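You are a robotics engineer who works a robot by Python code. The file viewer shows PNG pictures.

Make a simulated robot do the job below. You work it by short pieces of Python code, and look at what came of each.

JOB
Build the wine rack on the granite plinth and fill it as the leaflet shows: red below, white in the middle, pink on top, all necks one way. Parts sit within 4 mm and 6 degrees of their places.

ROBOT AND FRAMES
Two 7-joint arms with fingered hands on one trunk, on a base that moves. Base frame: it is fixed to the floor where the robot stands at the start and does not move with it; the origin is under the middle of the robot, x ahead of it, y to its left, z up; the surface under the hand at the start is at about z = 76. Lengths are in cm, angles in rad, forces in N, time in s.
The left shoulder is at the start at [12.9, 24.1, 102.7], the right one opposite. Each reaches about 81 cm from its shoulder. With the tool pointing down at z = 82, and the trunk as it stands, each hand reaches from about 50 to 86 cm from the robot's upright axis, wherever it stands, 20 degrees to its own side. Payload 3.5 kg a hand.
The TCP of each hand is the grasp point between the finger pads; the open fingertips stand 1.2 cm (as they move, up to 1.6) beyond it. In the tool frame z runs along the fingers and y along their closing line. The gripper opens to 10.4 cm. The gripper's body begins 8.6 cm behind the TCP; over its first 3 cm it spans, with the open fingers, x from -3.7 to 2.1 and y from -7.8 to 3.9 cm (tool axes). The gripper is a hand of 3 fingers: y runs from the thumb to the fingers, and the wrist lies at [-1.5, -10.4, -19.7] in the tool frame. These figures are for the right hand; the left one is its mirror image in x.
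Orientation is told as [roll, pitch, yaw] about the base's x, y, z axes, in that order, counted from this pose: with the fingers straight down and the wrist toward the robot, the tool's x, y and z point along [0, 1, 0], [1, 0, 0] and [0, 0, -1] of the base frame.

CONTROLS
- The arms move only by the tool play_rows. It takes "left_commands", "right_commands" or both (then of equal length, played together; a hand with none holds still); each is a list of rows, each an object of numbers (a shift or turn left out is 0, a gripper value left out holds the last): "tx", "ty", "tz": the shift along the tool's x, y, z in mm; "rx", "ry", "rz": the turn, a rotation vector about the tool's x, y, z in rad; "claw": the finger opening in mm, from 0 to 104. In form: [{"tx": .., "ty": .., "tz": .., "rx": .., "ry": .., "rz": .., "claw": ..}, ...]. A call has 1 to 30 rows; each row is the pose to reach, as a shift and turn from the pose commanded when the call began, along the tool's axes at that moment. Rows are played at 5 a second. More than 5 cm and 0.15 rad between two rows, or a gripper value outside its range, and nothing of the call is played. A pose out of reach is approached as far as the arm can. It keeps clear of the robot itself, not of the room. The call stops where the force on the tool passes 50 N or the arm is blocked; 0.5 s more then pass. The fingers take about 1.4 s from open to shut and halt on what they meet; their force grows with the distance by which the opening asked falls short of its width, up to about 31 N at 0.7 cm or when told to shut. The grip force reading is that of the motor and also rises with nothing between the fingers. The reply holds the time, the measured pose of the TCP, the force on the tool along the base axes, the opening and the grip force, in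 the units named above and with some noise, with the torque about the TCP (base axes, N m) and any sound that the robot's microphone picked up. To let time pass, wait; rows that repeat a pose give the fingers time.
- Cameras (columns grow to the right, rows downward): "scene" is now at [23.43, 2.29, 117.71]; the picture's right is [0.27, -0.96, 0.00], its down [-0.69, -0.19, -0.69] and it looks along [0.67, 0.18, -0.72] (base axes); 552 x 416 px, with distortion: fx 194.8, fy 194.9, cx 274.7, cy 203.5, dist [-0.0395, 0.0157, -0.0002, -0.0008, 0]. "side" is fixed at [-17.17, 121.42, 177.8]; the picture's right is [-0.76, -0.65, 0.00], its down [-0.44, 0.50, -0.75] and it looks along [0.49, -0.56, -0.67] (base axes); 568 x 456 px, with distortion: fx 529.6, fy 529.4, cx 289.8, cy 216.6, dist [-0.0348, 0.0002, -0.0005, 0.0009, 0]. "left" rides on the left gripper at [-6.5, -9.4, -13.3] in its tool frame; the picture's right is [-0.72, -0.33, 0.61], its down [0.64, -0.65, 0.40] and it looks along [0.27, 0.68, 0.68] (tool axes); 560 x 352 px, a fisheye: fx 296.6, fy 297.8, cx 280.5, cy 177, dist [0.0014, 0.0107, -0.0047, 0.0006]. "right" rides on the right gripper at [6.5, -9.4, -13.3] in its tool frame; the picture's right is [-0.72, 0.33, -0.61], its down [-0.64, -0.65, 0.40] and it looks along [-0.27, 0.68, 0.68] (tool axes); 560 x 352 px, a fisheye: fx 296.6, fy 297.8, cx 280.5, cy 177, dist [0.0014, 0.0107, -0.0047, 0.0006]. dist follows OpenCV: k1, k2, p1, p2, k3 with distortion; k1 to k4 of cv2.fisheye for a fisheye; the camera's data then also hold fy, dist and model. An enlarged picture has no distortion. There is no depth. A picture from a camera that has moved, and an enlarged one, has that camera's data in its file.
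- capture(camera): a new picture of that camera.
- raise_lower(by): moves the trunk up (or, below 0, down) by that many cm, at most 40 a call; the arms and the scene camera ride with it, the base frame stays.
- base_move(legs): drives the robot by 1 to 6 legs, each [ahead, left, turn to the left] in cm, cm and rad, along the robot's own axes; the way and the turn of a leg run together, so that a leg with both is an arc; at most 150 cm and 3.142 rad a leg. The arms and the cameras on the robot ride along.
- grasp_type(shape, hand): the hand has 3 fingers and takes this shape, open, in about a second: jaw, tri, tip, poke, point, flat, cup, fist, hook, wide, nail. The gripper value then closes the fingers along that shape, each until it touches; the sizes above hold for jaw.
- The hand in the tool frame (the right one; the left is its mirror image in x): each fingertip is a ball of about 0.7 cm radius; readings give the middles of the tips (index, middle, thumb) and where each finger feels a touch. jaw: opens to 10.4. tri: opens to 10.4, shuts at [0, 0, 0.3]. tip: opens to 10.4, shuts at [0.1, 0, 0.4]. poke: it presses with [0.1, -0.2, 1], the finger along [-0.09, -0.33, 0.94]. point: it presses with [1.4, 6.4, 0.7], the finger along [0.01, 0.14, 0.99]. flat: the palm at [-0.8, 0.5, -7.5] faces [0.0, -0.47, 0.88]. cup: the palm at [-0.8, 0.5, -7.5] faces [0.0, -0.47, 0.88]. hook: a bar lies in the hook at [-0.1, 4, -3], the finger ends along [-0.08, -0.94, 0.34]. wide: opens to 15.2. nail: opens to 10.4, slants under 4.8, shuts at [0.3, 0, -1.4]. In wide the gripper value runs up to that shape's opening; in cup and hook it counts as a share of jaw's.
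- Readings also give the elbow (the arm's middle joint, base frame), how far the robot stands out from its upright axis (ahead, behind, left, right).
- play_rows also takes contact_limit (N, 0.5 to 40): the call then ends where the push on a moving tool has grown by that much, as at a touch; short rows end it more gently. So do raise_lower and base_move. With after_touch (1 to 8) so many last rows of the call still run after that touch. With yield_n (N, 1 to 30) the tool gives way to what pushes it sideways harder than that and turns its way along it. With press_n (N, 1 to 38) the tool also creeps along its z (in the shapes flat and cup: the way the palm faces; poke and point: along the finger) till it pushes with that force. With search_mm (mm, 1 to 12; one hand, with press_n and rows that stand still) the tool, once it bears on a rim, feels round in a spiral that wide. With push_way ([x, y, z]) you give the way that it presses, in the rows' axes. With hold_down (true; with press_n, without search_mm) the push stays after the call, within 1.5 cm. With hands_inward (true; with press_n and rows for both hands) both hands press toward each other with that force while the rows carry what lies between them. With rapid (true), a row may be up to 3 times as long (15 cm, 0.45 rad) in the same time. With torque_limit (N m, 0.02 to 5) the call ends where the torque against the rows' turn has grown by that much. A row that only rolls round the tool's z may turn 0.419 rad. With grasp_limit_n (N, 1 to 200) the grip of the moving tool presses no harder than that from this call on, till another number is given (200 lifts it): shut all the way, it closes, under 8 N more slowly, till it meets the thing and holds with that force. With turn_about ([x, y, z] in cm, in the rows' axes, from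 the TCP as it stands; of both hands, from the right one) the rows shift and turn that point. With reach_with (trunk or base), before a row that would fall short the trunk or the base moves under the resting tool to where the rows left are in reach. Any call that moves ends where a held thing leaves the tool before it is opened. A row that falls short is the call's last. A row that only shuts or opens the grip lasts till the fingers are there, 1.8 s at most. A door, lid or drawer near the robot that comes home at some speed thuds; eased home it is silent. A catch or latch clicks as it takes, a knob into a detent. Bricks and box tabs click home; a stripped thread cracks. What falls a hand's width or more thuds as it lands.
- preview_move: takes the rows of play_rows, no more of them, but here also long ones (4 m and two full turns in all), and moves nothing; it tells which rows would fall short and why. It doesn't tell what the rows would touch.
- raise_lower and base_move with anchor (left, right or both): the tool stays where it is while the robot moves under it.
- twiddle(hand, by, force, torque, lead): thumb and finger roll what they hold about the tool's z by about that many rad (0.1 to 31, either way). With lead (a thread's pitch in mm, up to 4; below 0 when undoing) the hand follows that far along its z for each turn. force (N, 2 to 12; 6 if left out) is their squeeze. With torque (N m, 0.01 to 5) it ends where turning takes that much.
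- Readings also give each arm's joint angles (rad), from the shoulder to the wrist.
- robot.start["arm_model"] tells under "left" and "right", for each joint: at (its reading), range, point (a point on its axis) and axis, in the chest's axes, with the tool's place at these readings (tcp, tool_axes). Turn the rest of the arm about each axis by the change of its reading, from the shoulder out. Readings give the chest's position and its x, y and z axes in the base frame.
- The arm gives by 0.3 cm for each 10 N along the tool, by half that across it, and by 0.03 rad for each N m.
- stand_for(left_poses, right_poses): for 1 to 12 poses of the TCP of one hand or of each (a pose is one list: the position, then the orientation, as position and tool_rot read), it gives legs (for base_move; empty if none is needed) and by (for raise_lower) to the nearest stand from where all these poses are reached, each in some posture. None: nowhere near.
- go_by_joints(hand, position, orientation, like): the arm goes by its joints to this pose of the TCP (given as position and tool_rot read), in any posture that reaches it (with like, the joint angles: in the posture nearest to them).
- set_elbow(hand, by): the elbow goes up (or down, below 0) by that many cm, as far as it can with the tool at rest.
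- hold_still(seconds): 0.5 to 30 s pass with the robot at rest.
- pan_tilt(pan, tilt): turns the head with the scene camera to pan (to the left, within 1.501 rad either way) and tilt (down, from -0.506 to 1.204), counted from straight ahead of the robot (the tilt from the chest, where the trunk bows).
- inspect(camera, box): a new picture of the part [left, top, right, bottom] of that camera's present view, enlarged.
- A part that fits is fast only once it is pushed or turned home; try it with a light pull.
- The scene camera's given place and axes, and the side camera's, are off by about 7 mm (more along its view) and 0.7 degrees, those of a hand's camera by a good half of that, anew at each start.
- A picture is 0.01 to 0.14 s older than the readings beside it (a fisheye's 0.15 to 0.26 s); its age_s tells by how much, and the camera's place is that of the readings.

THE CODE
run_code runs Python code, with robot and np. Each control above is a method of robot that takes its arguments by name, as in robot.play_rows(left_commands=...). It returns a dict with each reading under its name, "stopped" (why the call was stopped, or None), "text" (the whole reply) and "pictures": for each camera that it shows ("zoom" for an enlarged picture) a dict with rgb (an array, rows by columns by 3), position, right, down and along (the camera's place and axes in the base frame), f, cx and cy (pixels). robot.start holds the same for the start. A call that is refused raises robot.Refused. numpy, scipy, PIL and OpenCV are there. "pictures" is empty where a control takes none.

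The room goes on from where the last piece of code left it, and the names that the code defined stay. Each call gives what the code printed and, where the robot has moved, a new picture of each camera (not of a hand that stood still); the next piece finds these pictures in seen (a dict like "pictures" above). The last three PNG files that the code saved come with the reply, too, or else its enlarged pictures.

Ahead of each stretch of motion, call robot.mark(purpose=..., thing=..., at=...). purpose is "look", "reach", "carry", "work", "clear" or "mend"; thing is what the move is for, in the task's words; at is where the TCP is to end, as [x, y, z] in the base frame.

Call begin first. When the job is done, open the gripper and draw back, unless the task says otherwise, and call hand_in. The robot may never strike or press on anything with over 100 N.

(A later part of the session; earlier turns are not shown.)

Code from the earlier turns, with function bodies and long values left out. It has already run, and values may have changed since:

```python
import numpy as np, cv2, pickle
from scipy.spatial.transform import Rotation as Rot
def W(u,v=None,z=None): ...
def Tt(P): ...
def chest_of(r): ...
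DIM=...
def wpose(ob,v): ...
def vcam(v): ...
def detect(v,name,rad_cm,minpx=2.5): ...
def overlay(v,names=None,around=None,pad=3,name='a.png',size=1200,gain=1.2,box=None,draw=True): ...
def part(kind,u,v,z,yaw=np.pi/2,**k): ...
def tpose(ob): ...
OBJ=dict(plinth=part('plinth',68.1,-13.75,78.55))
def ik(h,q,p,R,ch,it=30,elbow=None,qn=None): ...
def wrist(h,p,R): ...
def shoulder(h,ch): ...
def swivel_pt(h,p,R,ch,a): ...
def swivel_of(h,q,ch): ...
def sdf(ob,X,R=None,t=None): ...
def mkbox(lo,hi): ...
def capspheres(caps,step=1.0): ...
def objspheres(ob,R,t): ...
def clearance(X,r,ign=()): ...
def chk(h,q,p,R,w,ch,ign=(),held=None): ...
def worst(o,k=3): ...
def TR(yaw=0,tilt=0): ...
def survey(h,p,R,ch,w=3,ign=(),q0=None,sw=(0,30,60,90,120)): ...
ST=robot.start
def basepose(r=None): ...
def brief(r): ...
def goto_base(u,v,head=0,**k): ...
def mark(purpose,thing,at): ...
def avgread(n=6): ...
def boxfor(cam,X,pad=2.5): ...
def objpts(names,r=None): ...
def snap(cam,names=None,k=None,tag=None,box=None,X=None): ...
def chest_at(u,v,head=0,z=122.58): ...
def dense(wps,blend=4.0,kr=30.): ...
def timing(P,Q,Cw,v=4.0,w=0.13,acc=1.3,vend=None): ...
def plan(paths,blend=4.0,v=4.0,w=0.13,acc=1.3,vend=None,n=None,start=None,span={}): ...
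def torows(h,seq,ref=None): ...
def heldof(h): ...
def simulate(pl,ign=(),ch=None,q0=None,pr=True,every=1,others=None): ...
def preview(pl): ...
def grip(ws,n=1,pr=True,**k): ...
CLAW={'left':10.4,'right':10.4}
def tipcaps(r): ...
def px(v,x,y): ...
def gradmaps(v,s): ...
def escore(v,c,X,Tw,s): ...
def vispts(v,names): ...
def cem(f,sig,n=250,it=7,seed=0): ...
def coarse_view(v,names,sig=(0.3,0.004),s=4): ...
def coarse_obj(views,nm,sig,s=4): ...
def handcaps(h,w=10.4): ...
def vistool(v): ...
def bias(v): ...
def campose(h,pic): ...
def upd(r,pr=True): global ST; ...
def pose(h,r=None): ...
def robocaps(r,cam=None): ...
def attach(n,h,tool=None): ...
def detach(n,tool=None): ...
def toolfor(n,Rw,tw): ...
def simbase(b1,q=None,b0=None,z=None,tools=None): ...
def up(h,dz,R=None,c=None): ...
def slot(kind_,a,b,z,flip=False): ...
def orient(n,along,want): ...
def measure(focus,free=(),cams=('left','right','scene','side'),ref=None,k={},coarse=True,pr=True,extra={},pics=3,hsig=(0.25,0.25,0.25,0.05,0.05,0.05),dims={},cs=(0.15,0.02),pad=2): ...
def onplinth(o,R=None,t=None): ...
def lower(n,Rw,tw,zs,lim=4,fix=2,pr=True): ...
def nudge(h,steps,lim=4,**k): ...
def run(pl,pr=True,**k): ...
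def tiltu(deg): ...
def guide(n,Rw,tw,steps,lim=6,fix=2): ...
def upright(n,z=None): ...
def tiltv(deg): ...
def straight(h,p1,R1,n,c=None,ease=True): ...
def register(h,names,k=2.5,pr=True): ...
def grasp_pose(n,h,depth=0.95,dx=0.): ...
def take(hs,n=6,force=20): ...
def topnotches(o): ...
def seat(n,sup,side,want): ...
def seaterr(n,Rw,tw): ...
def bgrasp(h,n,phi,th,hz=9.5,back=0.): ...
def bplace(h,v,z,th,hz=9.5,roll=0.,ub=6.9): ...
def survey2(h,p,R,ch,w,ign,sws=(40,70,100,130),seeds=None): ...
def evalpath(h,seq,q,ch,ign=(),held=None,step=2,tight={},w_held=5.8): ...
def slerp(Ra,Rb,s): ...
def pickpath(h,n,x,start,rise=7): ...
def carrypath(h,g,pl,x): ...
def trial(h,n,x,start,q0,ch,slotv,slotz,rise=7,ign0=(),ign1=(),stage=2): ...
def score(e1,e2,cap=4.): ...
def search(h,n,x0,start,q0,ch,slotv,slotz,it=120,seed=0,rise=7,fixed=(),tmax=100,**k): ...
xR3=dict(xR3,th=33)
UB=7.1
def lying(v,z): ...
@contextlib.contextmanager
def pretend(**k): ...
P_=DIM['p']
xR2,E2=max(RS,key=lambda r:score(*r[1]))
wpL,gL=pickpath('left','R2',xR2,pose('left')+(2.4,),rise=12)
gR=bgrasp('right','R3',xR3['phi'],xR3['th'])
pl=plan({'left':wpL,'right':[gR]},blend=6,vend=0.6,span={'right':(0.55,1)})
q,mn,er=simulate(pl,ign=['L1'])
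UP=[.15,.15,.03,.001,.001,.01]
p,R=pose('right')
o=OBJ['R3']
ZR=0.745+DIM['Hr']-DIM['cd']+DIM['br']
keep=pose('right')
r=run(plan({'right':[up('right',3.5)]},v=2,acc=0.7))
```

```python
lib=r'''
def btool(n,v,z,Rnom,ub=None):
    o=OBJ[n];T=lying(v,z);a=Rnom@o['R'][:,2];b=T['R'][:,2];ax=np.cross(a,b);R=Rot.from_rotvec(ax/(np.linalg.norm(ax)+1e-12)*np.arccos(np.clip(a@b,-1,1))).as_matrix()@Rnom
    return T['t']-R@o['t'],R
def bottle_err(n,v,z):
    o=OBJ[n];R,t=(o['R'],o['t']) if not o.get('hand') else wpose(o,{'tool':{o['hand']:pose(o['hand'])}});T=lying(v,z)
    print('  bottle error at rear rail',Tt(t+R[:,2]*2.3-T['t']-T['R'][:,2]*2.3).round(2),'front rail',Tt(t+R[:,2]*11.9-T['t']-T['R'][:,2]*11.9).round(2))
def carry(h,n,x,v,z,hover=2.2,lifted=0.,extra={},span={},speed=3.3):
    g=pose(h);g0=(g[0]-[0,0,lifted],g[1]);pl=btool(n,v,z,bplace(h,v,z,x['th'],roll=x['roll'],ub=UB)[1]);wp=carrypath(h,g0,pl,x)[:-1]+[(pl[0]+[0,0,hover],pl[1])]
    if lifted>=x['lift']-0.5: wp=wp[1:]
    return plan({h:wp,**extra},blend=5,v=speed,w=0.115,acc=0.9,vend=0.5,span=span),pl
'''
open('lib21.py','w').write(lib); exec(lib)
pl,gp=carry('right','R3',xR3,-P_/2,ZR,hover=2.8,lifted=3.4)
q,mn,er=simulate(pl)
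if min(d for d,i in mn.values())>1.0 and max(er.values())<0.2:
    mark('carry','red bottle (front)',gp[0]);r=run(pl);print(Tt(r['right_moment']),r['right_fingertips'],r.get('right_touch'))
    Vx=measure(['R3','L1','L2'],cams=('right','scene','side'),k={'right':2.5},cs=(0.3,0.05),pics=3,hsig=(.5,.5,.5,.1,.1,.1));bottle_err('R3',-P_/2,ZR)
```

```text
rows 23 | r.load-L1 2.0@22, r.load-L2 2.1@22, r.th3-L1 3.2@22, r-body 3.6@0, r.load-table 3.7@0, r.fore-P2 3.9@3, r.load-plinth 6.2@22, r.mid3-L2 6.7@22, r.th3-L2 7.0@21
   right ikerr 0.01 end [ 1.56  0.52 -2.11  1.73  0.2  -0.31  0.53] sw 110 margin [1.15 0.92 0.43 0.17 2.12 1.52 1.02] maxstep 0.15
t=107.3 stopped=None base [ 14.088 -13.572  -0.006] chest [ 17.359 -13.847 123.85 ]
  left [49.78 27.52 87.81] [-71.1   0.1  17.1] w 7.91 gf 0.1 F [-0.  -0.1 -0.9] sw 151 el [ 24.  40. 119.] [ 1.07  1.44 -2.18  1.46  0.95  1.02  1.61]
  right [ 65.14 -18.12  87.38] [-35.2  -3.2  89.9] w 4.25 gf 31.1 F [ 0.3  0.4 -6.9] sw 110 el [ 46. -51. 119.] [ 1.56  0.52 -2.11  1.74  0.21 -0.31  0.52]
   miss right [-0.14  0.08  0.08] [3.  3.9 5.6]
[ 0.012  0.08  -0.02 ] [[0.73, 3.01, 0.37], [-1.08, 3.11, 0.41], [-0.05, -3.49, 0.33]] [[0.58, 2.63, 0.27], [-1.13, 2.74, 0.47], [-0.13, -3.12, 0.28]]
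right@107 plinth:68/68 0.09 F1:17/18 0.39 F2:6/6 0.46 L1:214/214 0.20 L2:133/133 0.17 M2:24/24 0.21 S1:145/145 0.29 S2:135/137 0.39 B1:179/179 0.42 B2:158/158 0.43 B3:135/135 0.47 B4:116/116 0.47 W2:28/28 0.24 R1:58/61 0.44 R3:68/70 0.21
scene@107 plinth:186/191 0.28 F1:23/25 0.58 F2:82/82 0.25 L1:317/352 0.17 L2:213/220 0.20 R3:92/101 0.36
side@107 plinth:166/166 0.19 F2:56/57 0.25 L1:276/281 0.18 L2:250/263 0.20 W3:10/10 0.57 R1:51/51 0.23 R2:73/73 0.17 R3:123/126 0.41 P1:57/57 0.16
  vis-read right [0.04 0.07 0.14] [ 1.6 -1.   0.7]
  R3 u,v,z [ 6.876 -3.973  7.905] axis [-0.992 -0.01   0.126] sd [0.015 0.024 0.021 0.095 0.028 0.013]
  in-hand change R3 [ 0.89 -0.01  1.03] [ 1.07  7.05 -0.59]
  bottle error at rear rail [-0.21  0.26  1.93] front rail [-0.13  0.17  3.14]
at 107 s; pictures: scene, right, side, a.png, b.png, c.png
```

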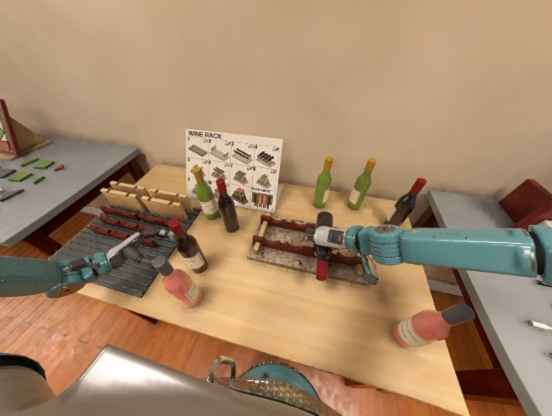

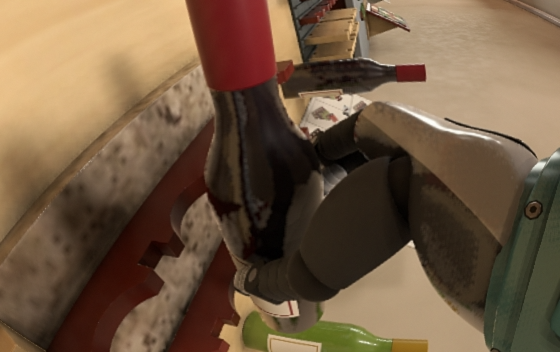

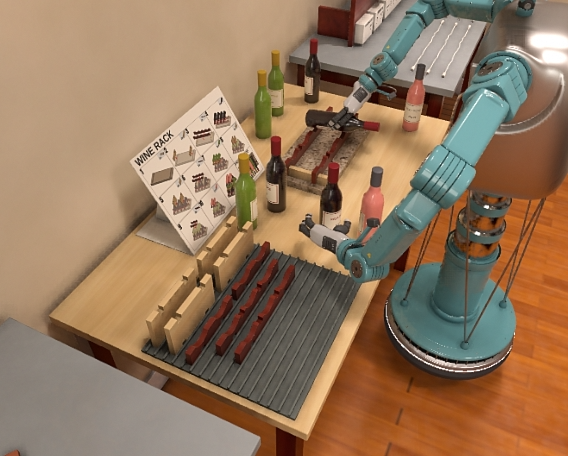

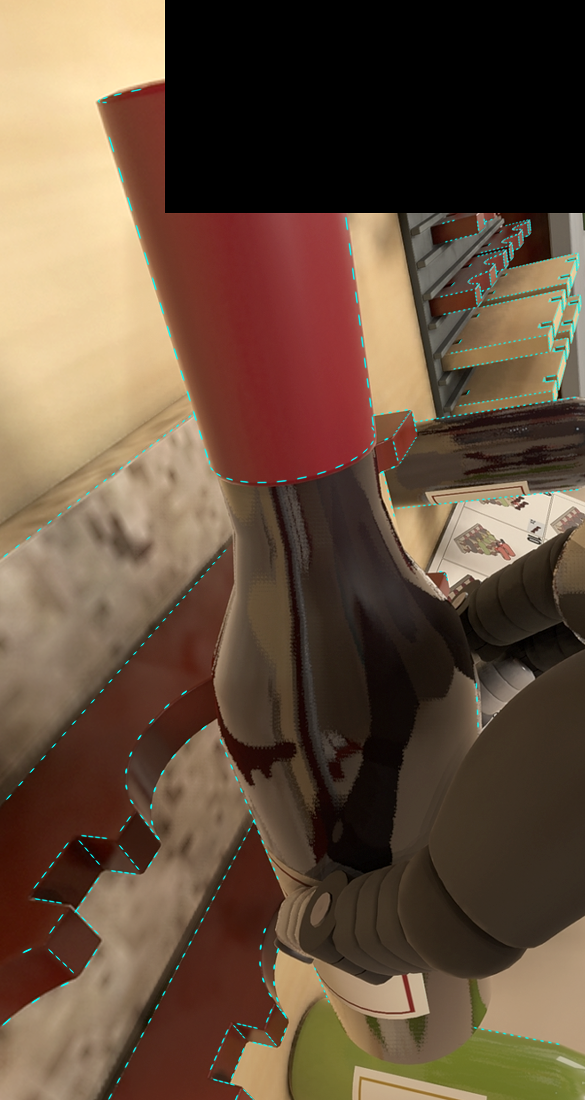

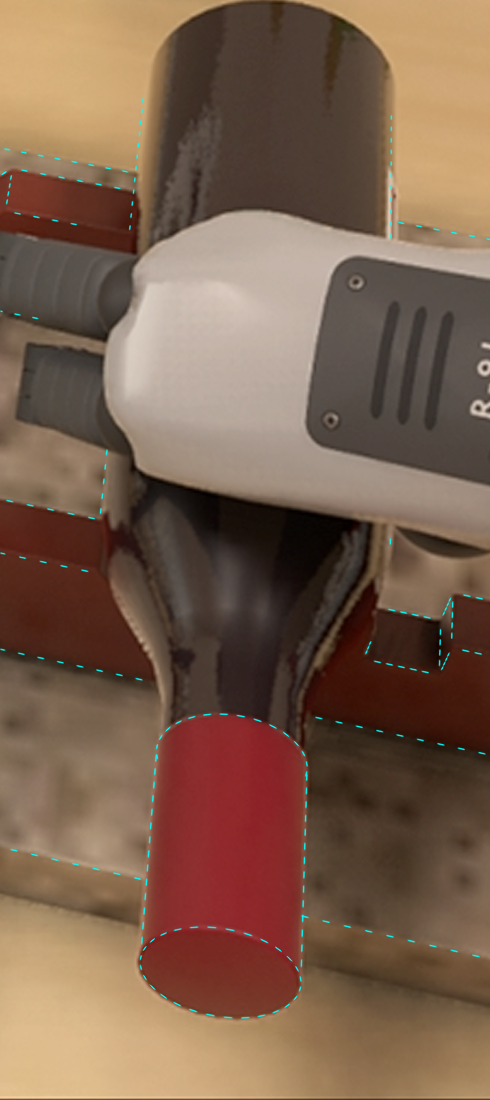

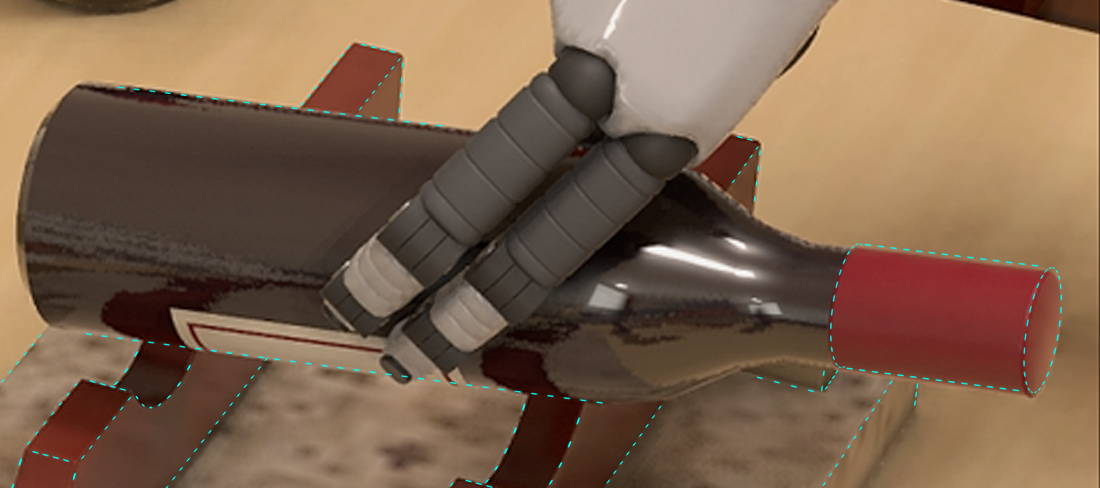

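```python
lib=r'''
def settle_plan(h,n,v,z,zs,extra_tilt=0.,fix=3,du=0.):
    o=OBJ[n];p0,Ra=pose(h);p1,Rb=btool(n,v,z,Ra);Rb=tiltv(-extra_tilt)@Rb;p1=p1+W(du,0,0);rv=Rot.from_matrix(Ra.T@Rb).as_rotvec();seq=[]
    for i,dz in enumerate(zs):
        s=min(1,(i+1)/fix);p=p0+(p1-p0)*s;p[2]=p1[2]+dz;seq.append((p,Ra@Rot.from_rotvec(rv*s).as_matrix(),CLAW[h]))
    return {h:seq}
'''
open('lib22.py','w').write(lib); exec(lib)
pl=settle_plan('right','R3',-P_/2,ZR,[2.5,2.1,1.7,1.3,0.9,0.6,0.35,0.15,0.0,-0.12,-0.22,-0.3],extra_tilt=0.5,fix=4)
q,mn,er=simulate(pl,ign=['L1','L2'])
if min(d for d,i in mn.values())>1.0:
    r=run(pl,contact_limit=6.5)
    Vx=measure(['R3','L1','L2'],cams=('right','scene','side'),k={'right':2.5},cs=(0.2,0.03),pics=3,hsig=(.5,.5,.5,.1,.1,.1));bottle_err('R3',-P_/2,ZR)
```

```text
rows 12 | r.fore-P2 1.5@11, r.load-plinth 3.0@11, r.th3-plinth 4.8@11, r.load-table 5.2@11, r.th3-table 6.9@11, r.th2-F1 7.9@11, r.th3-F1 8.7@3, r.load-F1 9.5@11, r.load-W2 13.0@11
   right ikerr 0.00 end [ 1.32  0.56 -1.95  1.7  -0.08 -0.39  0.51] sw 100 margin [1.45 0.94 0.49 0.76 2.71 1.6  2.49] maxstep 0.06
t=110.2 stopped=stopped in row 12 (right hand): the force on the tool changed by as much as was asked; the commanded pose now lies on the row's line, as far along as the tool got base [ 14.088 -13.572  -0.006] chest [ 17.23  -13.862 124.2  ]
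  left [49.69 27.48 87.81] [-71.1   0.1  17.1] w 7.91 gf 0.0 F [-0.8  0.1  0.2] sw 152 el [ 24.  40. 119.] [ 1.06  1.43 -2.18  1.45  0.96  1.02  1.61]
  right [ 65.48 -18.29  84.71] [-43.4  -3.2  89.8] w 4.25 gf 31.1 F [-1. -0. -4.] sw 100 el [ 44. -52. 114.] [ 1.32  0.55 -1.96  1.7  -0.1  -0.39  0.54]
   miss right [ 0.19 -0.05  0.37] [-1.9 -5.9 -0.7]
right@110 plinth:41/42 0.06 F2:55/56 0.15 L1:210/212 0.15 L2:95/99 0.13 S1:126/126 0.30 B1:40/40 0.42 B2:6/6 0.57 B3:18/18 0.35 W2:21/25 0.07 R1:24/27 0.30 R3:63/65 0.14
scene@110 plinth:195/198 0.29 F1:19/22 0.37 F2:82/82 0.32 L1:209/232 0.19 L2:317/326 0.16 R3:103/107 0.37
side@110 plinth:159/162 0.19 F1:50/57 0.26 F2:55/57 0.26 L1:232/236 0.23 L2:248/259 0.20 W3:10/10 0.61 R1:52/52 0.25 R2:73/73 0.22 R3:109/119 0.39 P1:45/45 0.17
  vis-read right [-0.19  0.15 -0.12] [ 0.8  2.6 -0.4]
  R3 u,v,z [ 7.113 -4.252  6.309] axis [-1.    -0.004  0.003] sd [0.013 0.023 0.024 0.096 0.028 0.001]
  in-hand change R3 [ 0.01 -0.08  0.02] [-0.18  0.87 -0.16]
  bottle error at rear rail [ 0.01 -0.01  0.05] front rail [ 0.01 -0.04  0.08]
at 110 s; pictures: scene, right, side, a.png, b.png, c.png
```

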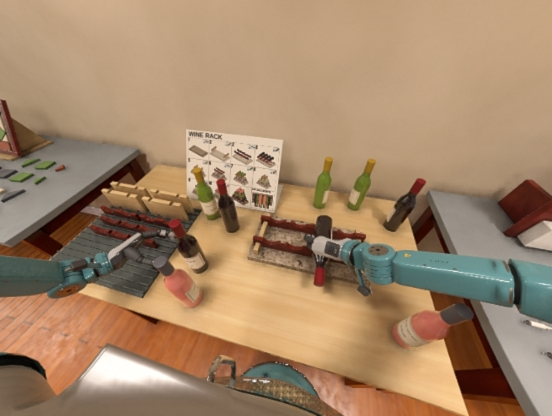

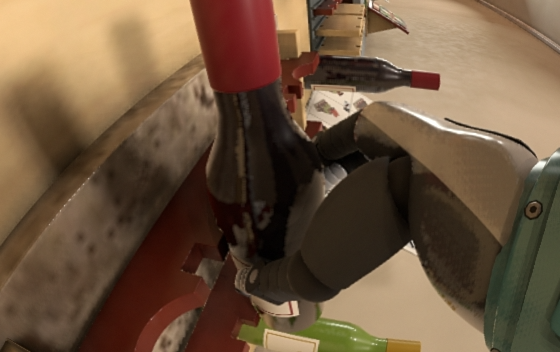

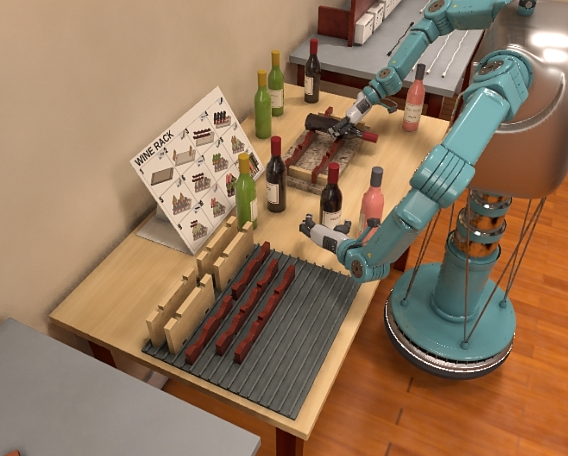

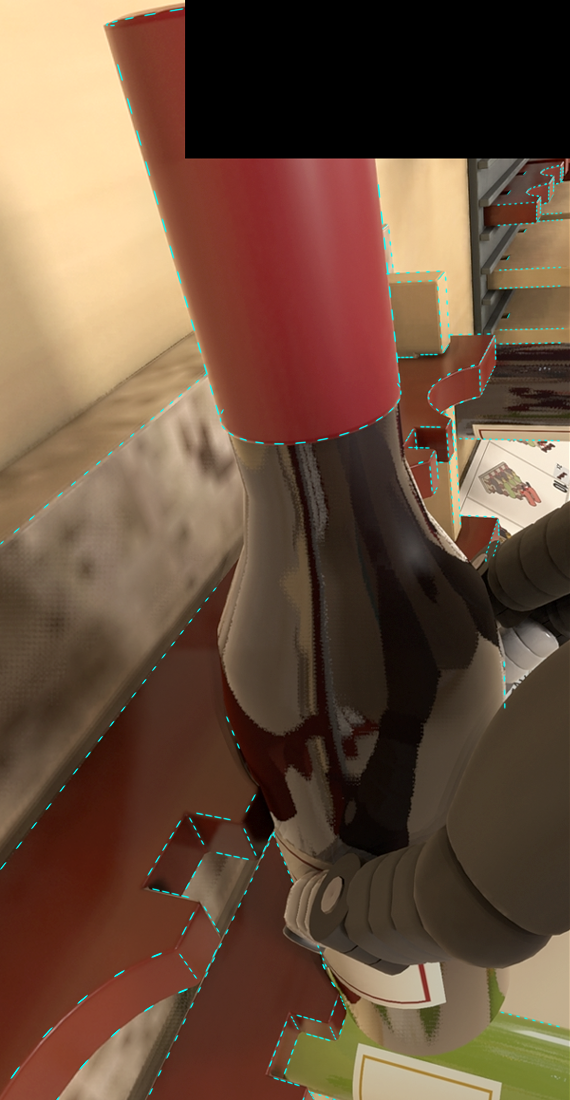

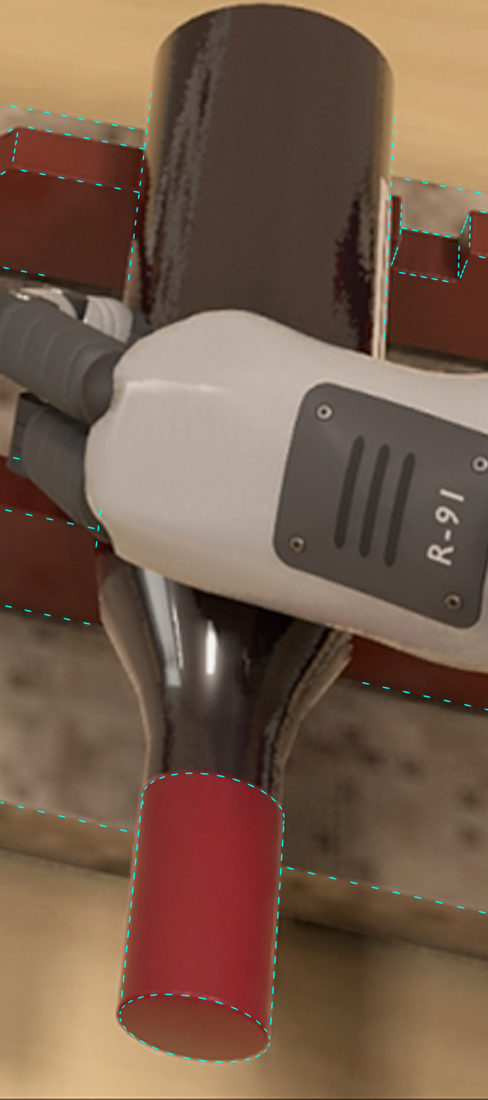

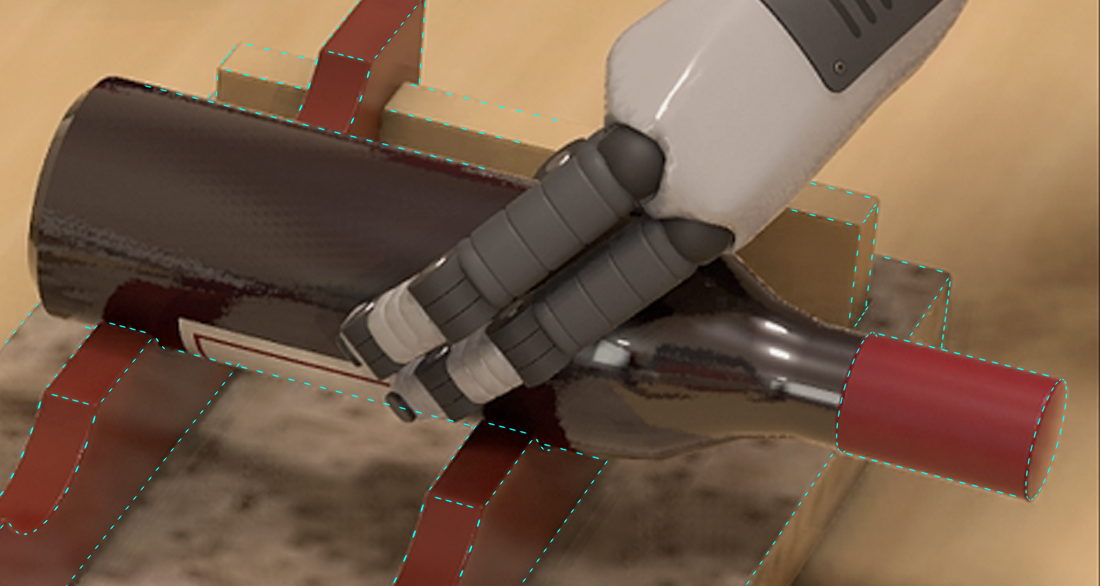

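```python
src=open('lib18.py').read().replace('hz=9.5','hz=8.4');open('lib18.py','w').write(src);exec(src)
detach('R3')
startR=pose('right')+(7.2,)
with pretend(R2=lying(P_/2,ZR)):
    RS=[search('right','R4',dict(phi=ph,th=26,v1=[-4,0,8],roll=9,v2=[-3,0,10.],lift=6),startR,ST['right_joint angles'],chest_of(ST),-1.5*P_,ZR,it=500,ign0=['R3','L1','L2'],seed=sd_,rise=8) for sd_,ph in enumerate((15,30,45))]
xR4,E4=max(RS,key=lambda r:score(*r[1]))
```

```text
R4 right score 4.6 {'phi': 41.33, 'th': 32.99, 'v1': [-7.65, 10.25, 19.86], 's1': 0.55, 'lift': 3.0, 'over': 5.0, 's2': 0.47, 'v2': [-3.0, 0.0, 10.0], 'r2': [0.12, 0.22, -0.11], 'roll': 6.66}
    {'ok': np.True_, 'err': 0.01, 'q': [0.92, 0.49, -1.01, 0.69, -0.08, -0.13, 2.36], 'clr': 2.06, 'who': 'idx2-R2@0/30', 'dq': 0.16, 'rows': 30, 'mg': 0.65, 'mgp': 0.24, 'sw': 68.65}
    {'ok': np.True_, 'err': 0.01, 'q': [1.47, 0.71, -2.09, 1.6, -0.5, 0.01, 1.12], 'clr': 2.97, 'who': 'load-L1@23/24', 'dq': 0.17, 'rows': 24, 'mg': 0.48, 'mgp': 0.38, 'sw': 112.56}
R4 right score 4.6 {'phi': 44.98, 'th': 31.21, 'v1': [-0.39, -7.0, 15.31], 's1': 0.77, 'lift': 3.46, 'over': 7.13, 's2': 0.5, 'v2': [-3.37, -1.66, 13.14], 'r2': [0.0, 0.0, 0.0], 'roll': 8.39}
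    {'ok': np.True_, 'err': 0.01, 'q': [0.95, 0.47, -1.06, 0.59, 0.28, 0.02, 2.03], 'clr': 2.06, 'who': 'idx2-R2@0/30', 'dq': 0.17, 'rows': 30, 'mg': 0.55, 'mgp': 0.54, 'sw': 71.68}
    {'ok': np.True_, 'err': 0.01, 'q': [1.43, 0.73, -2.03, 1.57, -0.52, 0.08, 1.13], 'clr': 2.97, 'who': 'load-L1@23/24', 'dq': 0.18, 'rows': 24, 'mg': 0.54, 'mgp': 0.37, 'sw': 110.35}
R4 right score 4.5 {'phi': 44.12, 'th': 31.88, 'v1': [-2.44, -4.02, 17.16], 's1': 0.72, 'lift': 3.0, 'over': 8.21, 's2': 0.5, 'v2': [-1.99, -4.48, 19.11], 'r2': [0.32, 0.02, 0.07], 'roll': 8.09}
    {'ok': np.True_, 'err': 0.01, 'q': [0.94, 0.48, -1.03, 0.62, 0.13, -0.02, 2.15], 'clr': 2.06, 'who': 'idx2-R2@0/30', 'dq': 0.17, 'rows': 30, 'mg': 0.59, 'mgp': 0.47, 'sw': 69.79}
    {'ok': np.True_, 'err': 0.01, 'q': [1.35, 0.75, -1.9, 1.58, -1.15, 0.12, 1.69], 'clr': 2.97, 'who': 'load-L1@24/25', 'dq': 0.17, 'rows': 25, 'mg': 0.66, 'mgp': 0.43, 'sw': 104.82}
at 110 s; pictures: none, as the robot has not moved
```

```python
from PIL import Image
for c,nm in (('side','a'),('scene','b'),('right','c')):
    p=robot.capture(camera=c)['pictures'][c];im=Image.fromarray(p['rgb']);im.resize((im.width*2,im.height*2),Image.LANCZOS).save(nm+'.png')
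brief(ST)
for n,o in OBJ.items(): print(n,o['kind'],tpose(o).round(1) if not o.get('hand') else 'held')
print(xR2);print(xR4);print(CLAW)
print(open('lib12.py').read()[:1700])
```

```text
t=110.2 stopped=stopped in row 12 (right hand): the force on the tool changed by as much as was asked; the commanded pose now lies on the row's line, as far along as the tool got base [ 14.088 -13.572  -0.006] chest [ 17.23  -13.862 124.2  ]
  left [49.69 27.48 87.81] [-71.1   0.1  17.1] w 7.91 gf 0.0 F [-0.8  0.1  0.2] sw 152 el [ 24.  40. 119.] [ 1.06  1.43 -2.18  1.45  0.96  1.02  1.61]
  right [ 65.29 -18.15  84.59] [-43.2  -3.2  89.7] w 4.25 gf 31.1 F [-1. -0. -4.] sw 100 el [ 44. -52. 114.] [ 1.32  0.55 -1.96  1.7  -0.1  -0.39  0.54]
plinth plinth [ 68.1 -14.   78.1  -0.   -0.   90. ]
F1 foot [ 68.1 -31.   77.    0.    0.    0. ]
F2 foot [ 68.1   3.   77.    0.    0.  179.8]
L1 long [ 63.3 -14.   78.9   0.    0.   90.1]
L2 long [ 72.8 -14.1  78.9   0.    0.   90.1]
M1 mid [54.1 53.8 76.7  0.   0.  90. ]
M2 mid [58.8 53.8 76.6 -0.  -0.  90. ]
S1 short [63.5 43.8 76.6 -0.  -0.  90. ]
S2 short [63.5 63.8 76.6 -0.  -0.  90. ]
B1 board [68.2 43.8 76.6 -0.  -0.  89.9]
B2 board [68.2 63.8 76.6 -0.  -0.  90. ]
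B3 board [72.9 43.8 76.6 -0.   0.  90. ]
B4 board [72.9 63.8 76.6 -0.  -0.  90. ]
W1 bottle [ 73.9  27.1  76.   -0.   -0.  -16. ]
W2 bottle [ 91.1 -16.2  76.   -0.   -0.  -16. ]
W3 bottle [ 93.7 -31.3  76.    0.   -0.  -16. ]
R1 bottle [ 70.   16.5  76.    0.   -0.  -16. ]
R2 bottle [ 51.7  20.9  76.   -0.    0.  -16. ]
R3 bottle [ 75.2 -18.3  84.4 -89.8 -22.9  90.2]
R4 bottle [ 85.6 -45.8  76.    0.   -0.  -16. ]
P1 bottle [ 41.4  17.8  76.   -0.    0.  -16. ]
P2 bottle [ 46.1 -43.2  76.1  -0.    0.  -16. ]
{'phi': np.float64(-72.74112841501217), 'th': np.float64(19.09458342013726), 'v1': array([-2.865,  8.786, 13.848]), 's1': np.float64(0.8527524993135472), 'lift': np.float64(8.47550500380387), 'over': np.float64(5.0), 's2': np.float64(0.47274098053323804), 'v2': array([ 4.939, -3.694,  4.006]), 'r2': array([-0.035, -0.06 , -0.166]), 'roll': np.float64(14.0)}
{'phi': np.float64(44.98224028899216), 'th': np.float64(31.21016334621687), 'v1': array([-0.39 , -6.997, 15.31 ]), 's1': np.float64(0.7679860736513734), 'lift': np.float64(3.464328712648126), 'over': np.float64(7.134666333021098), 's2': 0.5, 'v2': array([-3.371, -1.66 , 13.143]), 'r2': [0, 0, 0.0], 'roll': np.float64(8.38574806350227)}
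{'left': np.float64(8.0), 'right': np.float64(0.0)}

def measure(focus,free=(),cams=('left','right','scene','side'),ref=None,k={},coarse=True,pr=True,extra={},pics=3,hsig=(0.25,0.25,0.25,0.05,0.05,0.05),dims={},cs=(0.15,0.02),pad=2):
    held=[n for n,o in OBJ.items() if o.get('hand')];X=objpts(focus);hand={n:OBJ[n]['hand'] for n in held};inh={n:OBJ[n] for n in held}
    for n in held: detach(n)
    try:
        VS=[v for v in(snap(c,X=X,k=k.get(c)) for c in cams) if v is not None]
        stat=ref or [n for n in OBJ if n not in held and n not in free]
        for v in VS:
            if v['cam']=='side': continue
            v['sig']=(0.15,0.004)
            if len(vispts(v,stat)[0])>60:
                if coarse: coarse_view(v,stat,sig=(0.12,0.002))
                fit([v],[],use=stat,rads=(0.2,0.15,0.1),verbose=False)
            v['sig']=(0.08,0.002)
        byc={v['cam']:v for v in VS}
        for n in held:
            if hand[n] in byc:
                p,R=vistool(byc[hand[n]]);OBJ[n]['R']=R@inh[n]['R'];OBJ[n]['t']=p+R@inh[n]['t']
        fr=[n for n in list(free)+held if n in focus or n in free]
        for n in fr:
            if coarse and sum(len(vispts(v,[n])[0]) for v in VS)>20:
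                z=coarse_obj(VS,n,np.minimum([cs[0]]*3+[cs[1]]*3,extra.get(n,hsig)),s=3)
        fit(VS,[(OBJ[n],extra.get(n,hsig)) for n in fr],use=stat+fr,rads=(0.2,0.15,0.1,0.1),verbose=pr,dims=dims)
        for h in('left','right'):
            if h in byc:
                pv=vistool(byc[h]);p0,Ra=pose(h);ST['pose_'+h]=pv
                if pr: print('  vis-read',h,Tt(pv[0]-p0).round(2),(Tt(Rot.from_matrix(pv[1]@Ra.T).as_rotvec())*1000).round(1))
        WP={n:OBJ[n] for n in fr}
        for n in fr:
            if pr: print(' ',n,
at 110 s; pictures: a.png, b.png, c.png
```

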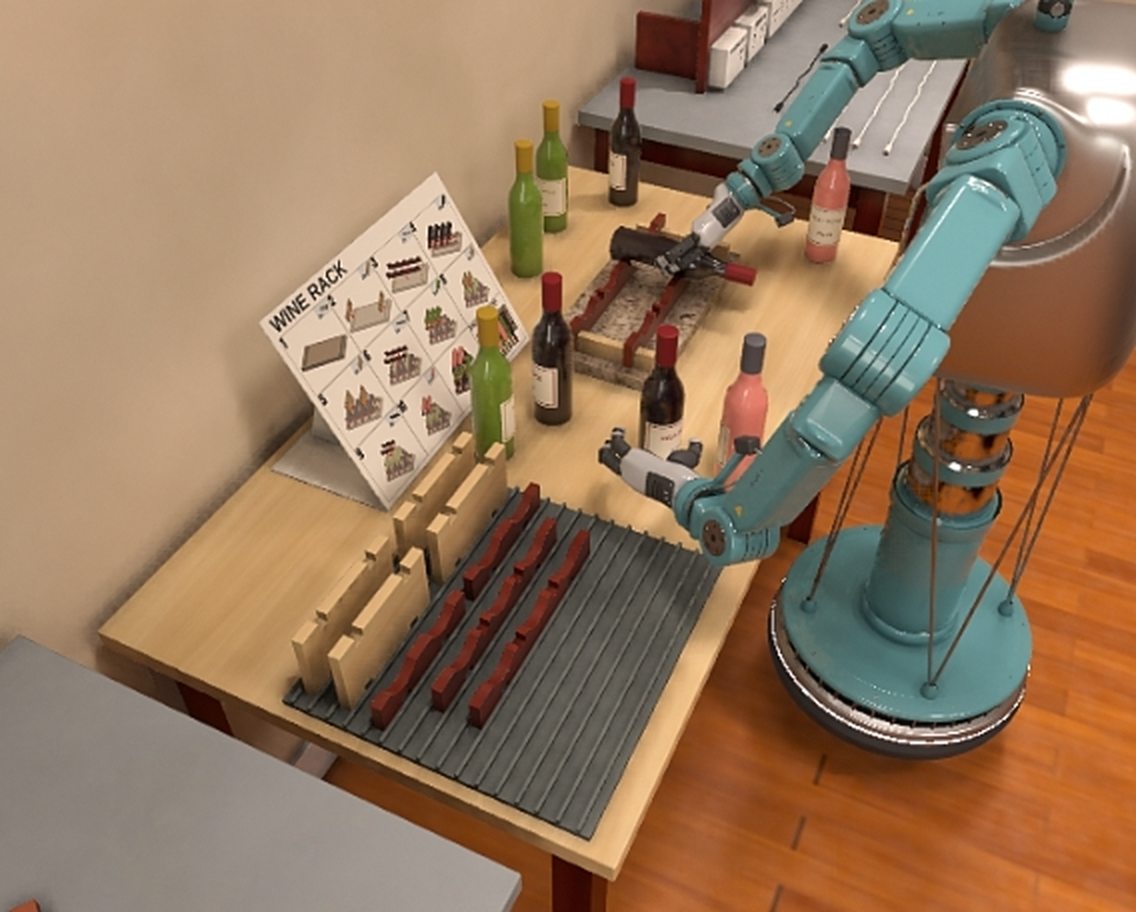

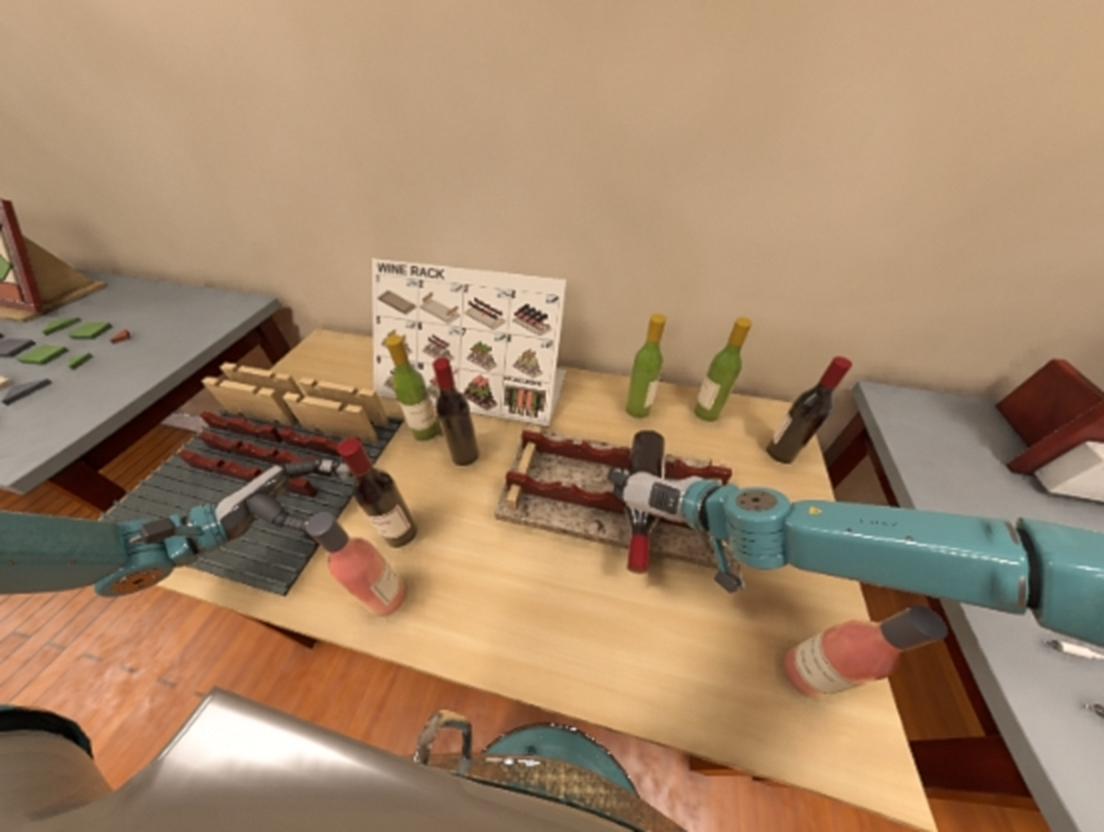

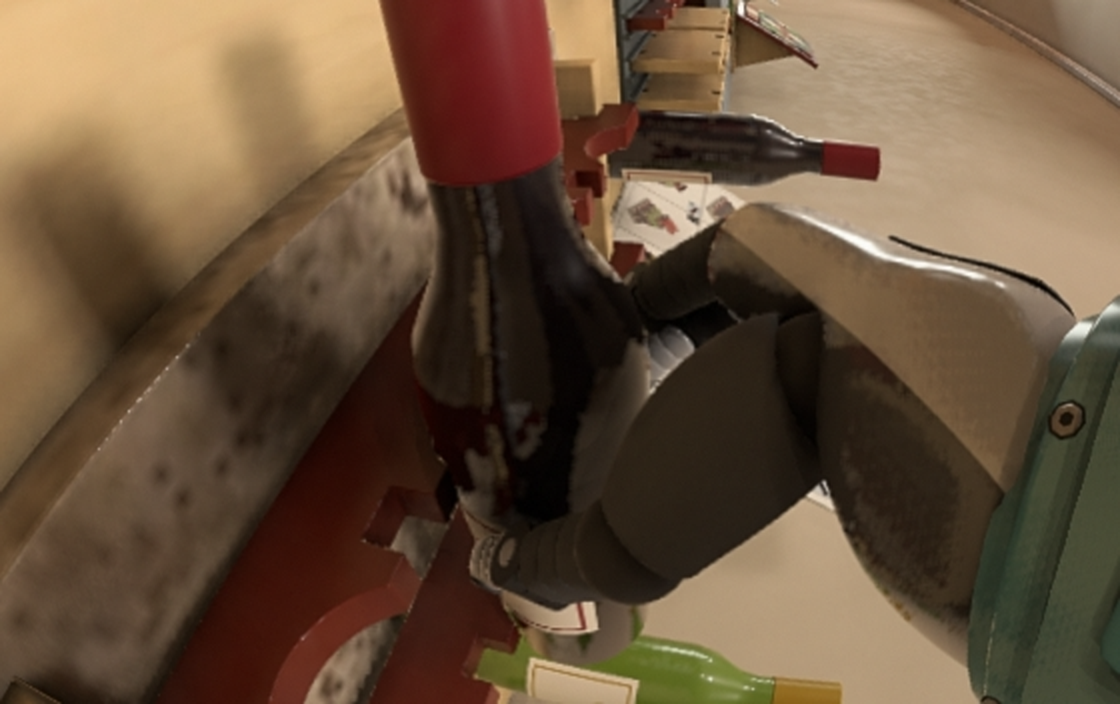

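```python
BU=[.5,.5,.03,.001,.001,.001]
VS=measure(['R2'],free=['R2'],cams=('left','scene','side'),extra={'R2':BU},cs=(0.3,0.001))
print(tpose(OBJ['R2']).round(2))
gL=bgrasp('left','R2',xR2['phi'],xR2['th'])
wp,gR=pickpath('right','R4',xR4,pose('right')+(7.2,),rise=8)
pl=plan({'right':wp,'left':[(gL[0],gL[1],8.0)]},start={'right':pose('right')+(7.2,)},blend=6,span={'left':(0.5,1)})
CLAW['right']=7.2
simulate(pl,ign=('R3',));CLAW['right']=0.
```

```text
left@110 plinth:86/89 0.27 F2:22/28 0.11 L1:201/205 0.19 L2:98/98 0.17 W1:38/38 0.38 W3:96/102 0.20 R1:102/105 0.29 R2:104/106 0.11 R3:45/46 0.55 R4:38/38 0.73 P1:21/21 0.30
scene@110 B1:12/12 0.32 R2:123/127 0.26 P1:17/17 0.10
side@110 plinth:20/20 0.20 F2:24/26 0.28 L1:71/71 0.17 R2:111/119 0.20
  vis-read left [ 0.02  0.18 -0.09] [ 0.1  1.1 -1.4]
  R2 u,v,z [-16.448  34.979  -2.087] axis [ 0.003 -0.001  1.   ] sd [0.019 0.018 0.014 0.001 0.001 0.001]
[ 51.67  20.94  76.05   0.02   0.15 -16.  ]
rows 25 | l.th3-R2 1.0@23, r.idx3-L1 1.6@0, l.th3-P1 2.3@24, r.idx3-R4 2.5@22, r.fore-P2 2.6@0, r.th3-L1 3.6@1, r.wrist-P2 5.8@9, r.mid3-L2 5.8@0, r.th3-plinth 5.9@0
   right ikerr 0.01 end [ 0.82  0.77 -0.98  1.05  0.29 -0.14  2.06] sw 76 margin [1.42 0.96 0.54 0.57 2.57 1.53 0.95] maxstep 0.17
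   left ikerr 0.01 end [ 1.    1.29 -2.15  1.51  1.15  0.96  1.4 ] sw 150 margin [1.91 1.14 0.38 1.01 1.71 0.97 1.39] maxstep 0.03
at 110 s; pictures: a.png, b.png, c.png
```

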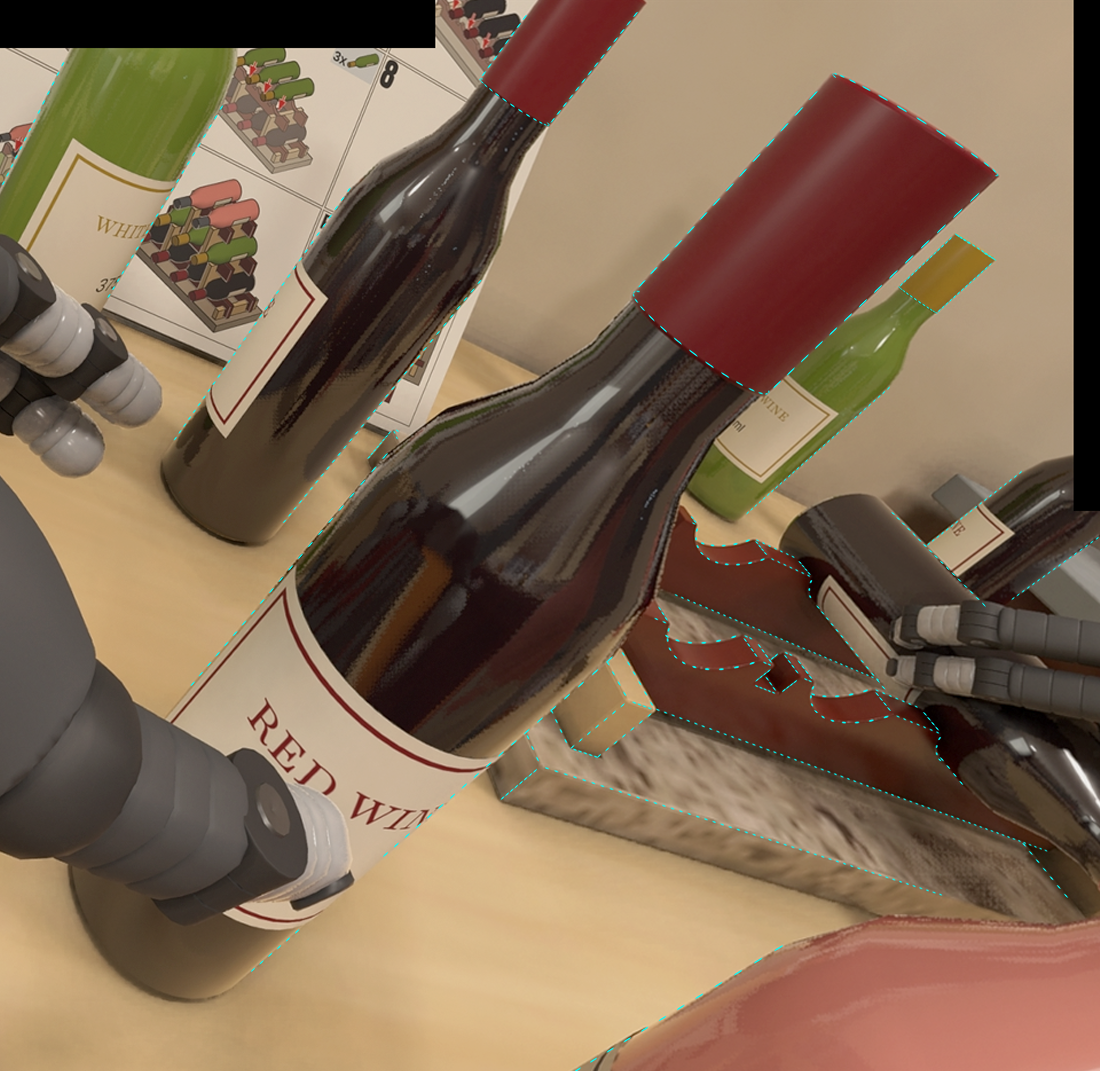

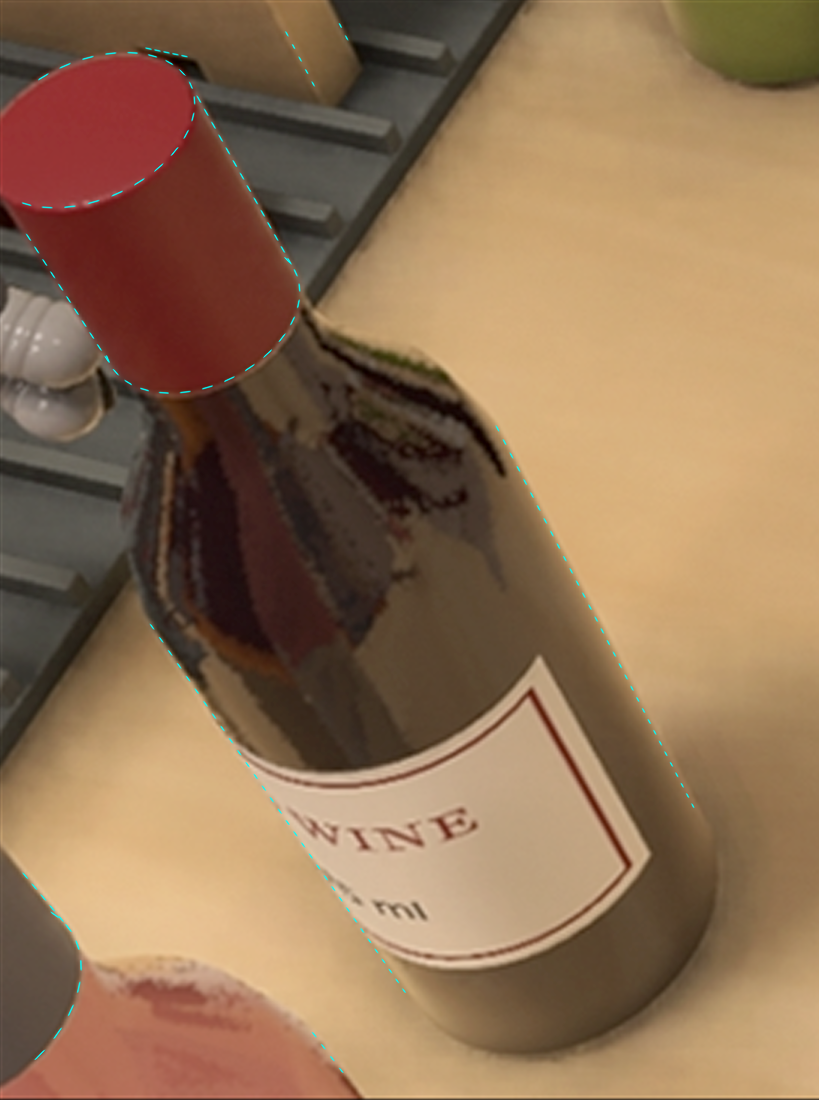

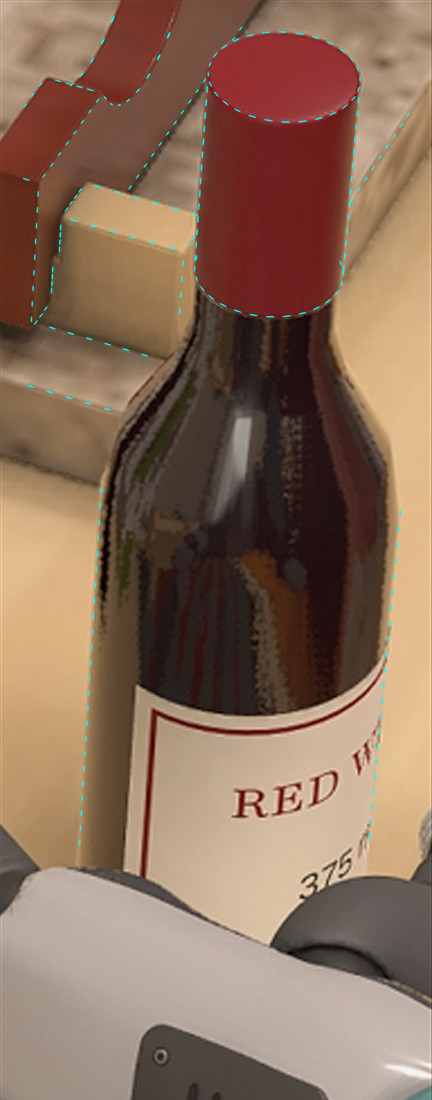

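```python
mark('clear','red bottle',pose('right')[0]+[0,0,8])
grip({'right':7.2})
wp,gR=pickpath('right','R4',xR4,pose('right')+(7.2,),rise=8)
pl=plan({'right':wp,'left':[(gL[0],gL[1],8.0)]},blend=6,span={'left':(0.5,1)})
q,mn,er=simulate(pl,ign=())
```

```text
t=111.7 stopped=None base [ 14.088 -13.572  -0.006] chest [ 17.199 -13.863 124.2  ]
  left [49.67 27.64 87.9 ] [-71.    0.   16.9] w 7.91 gf 0.1 F [0.3 0.2 0.1] sw 152 el [ 24.  40. 119.] [ 1.06  1.43 -2.18  1.45  0.96  1.03  1.61]
  right [ 65.49 -18.29  84.71] [-43.5  -3.1  89.9] w 7.51 gf 0.0 F [ 0.8 -0.1 -1.1] sw 100 el [ 44. -52. 114.] [ 1.32  0.55 -1.96  1.7  -0.11 -0.39  0.53]
   tips right [[0.58, 4.31, 0.45], [-1.12, 4.32, 0.35], [0.03, -4.53, 0.25]] []
rows 26 | r.th3-R3 0.6@0, l.th3-R2 1.0@24, r.idx3-L1 1.7@0, l.th3-P1 2.3@25, r.fore-P2 2.6@0, r.idx3-R4 2.6@23, l.idx3-R2 4.2@13, r.mid3-L2 5.7@0, r.idx3-R3 5.7@3
   right ikerr 0.01 end [ 0.82  0.77 -0.97  1.05  0.3  -0.14  2.05] sw 76 margin [1.41 0.96 0.54 0.58 2.56 1.53 0.96] maxstep 0.16
   left ikerr 0.01 end [ 1.    1.29 -2.15  1.51  1.15  0.96  1.4 ] sw 150 margin [1.91 1.14 0.38 1.01 1.71 0.98 1.39] maxstep 0.03
at 112 s; pictures: scene, right, side
```

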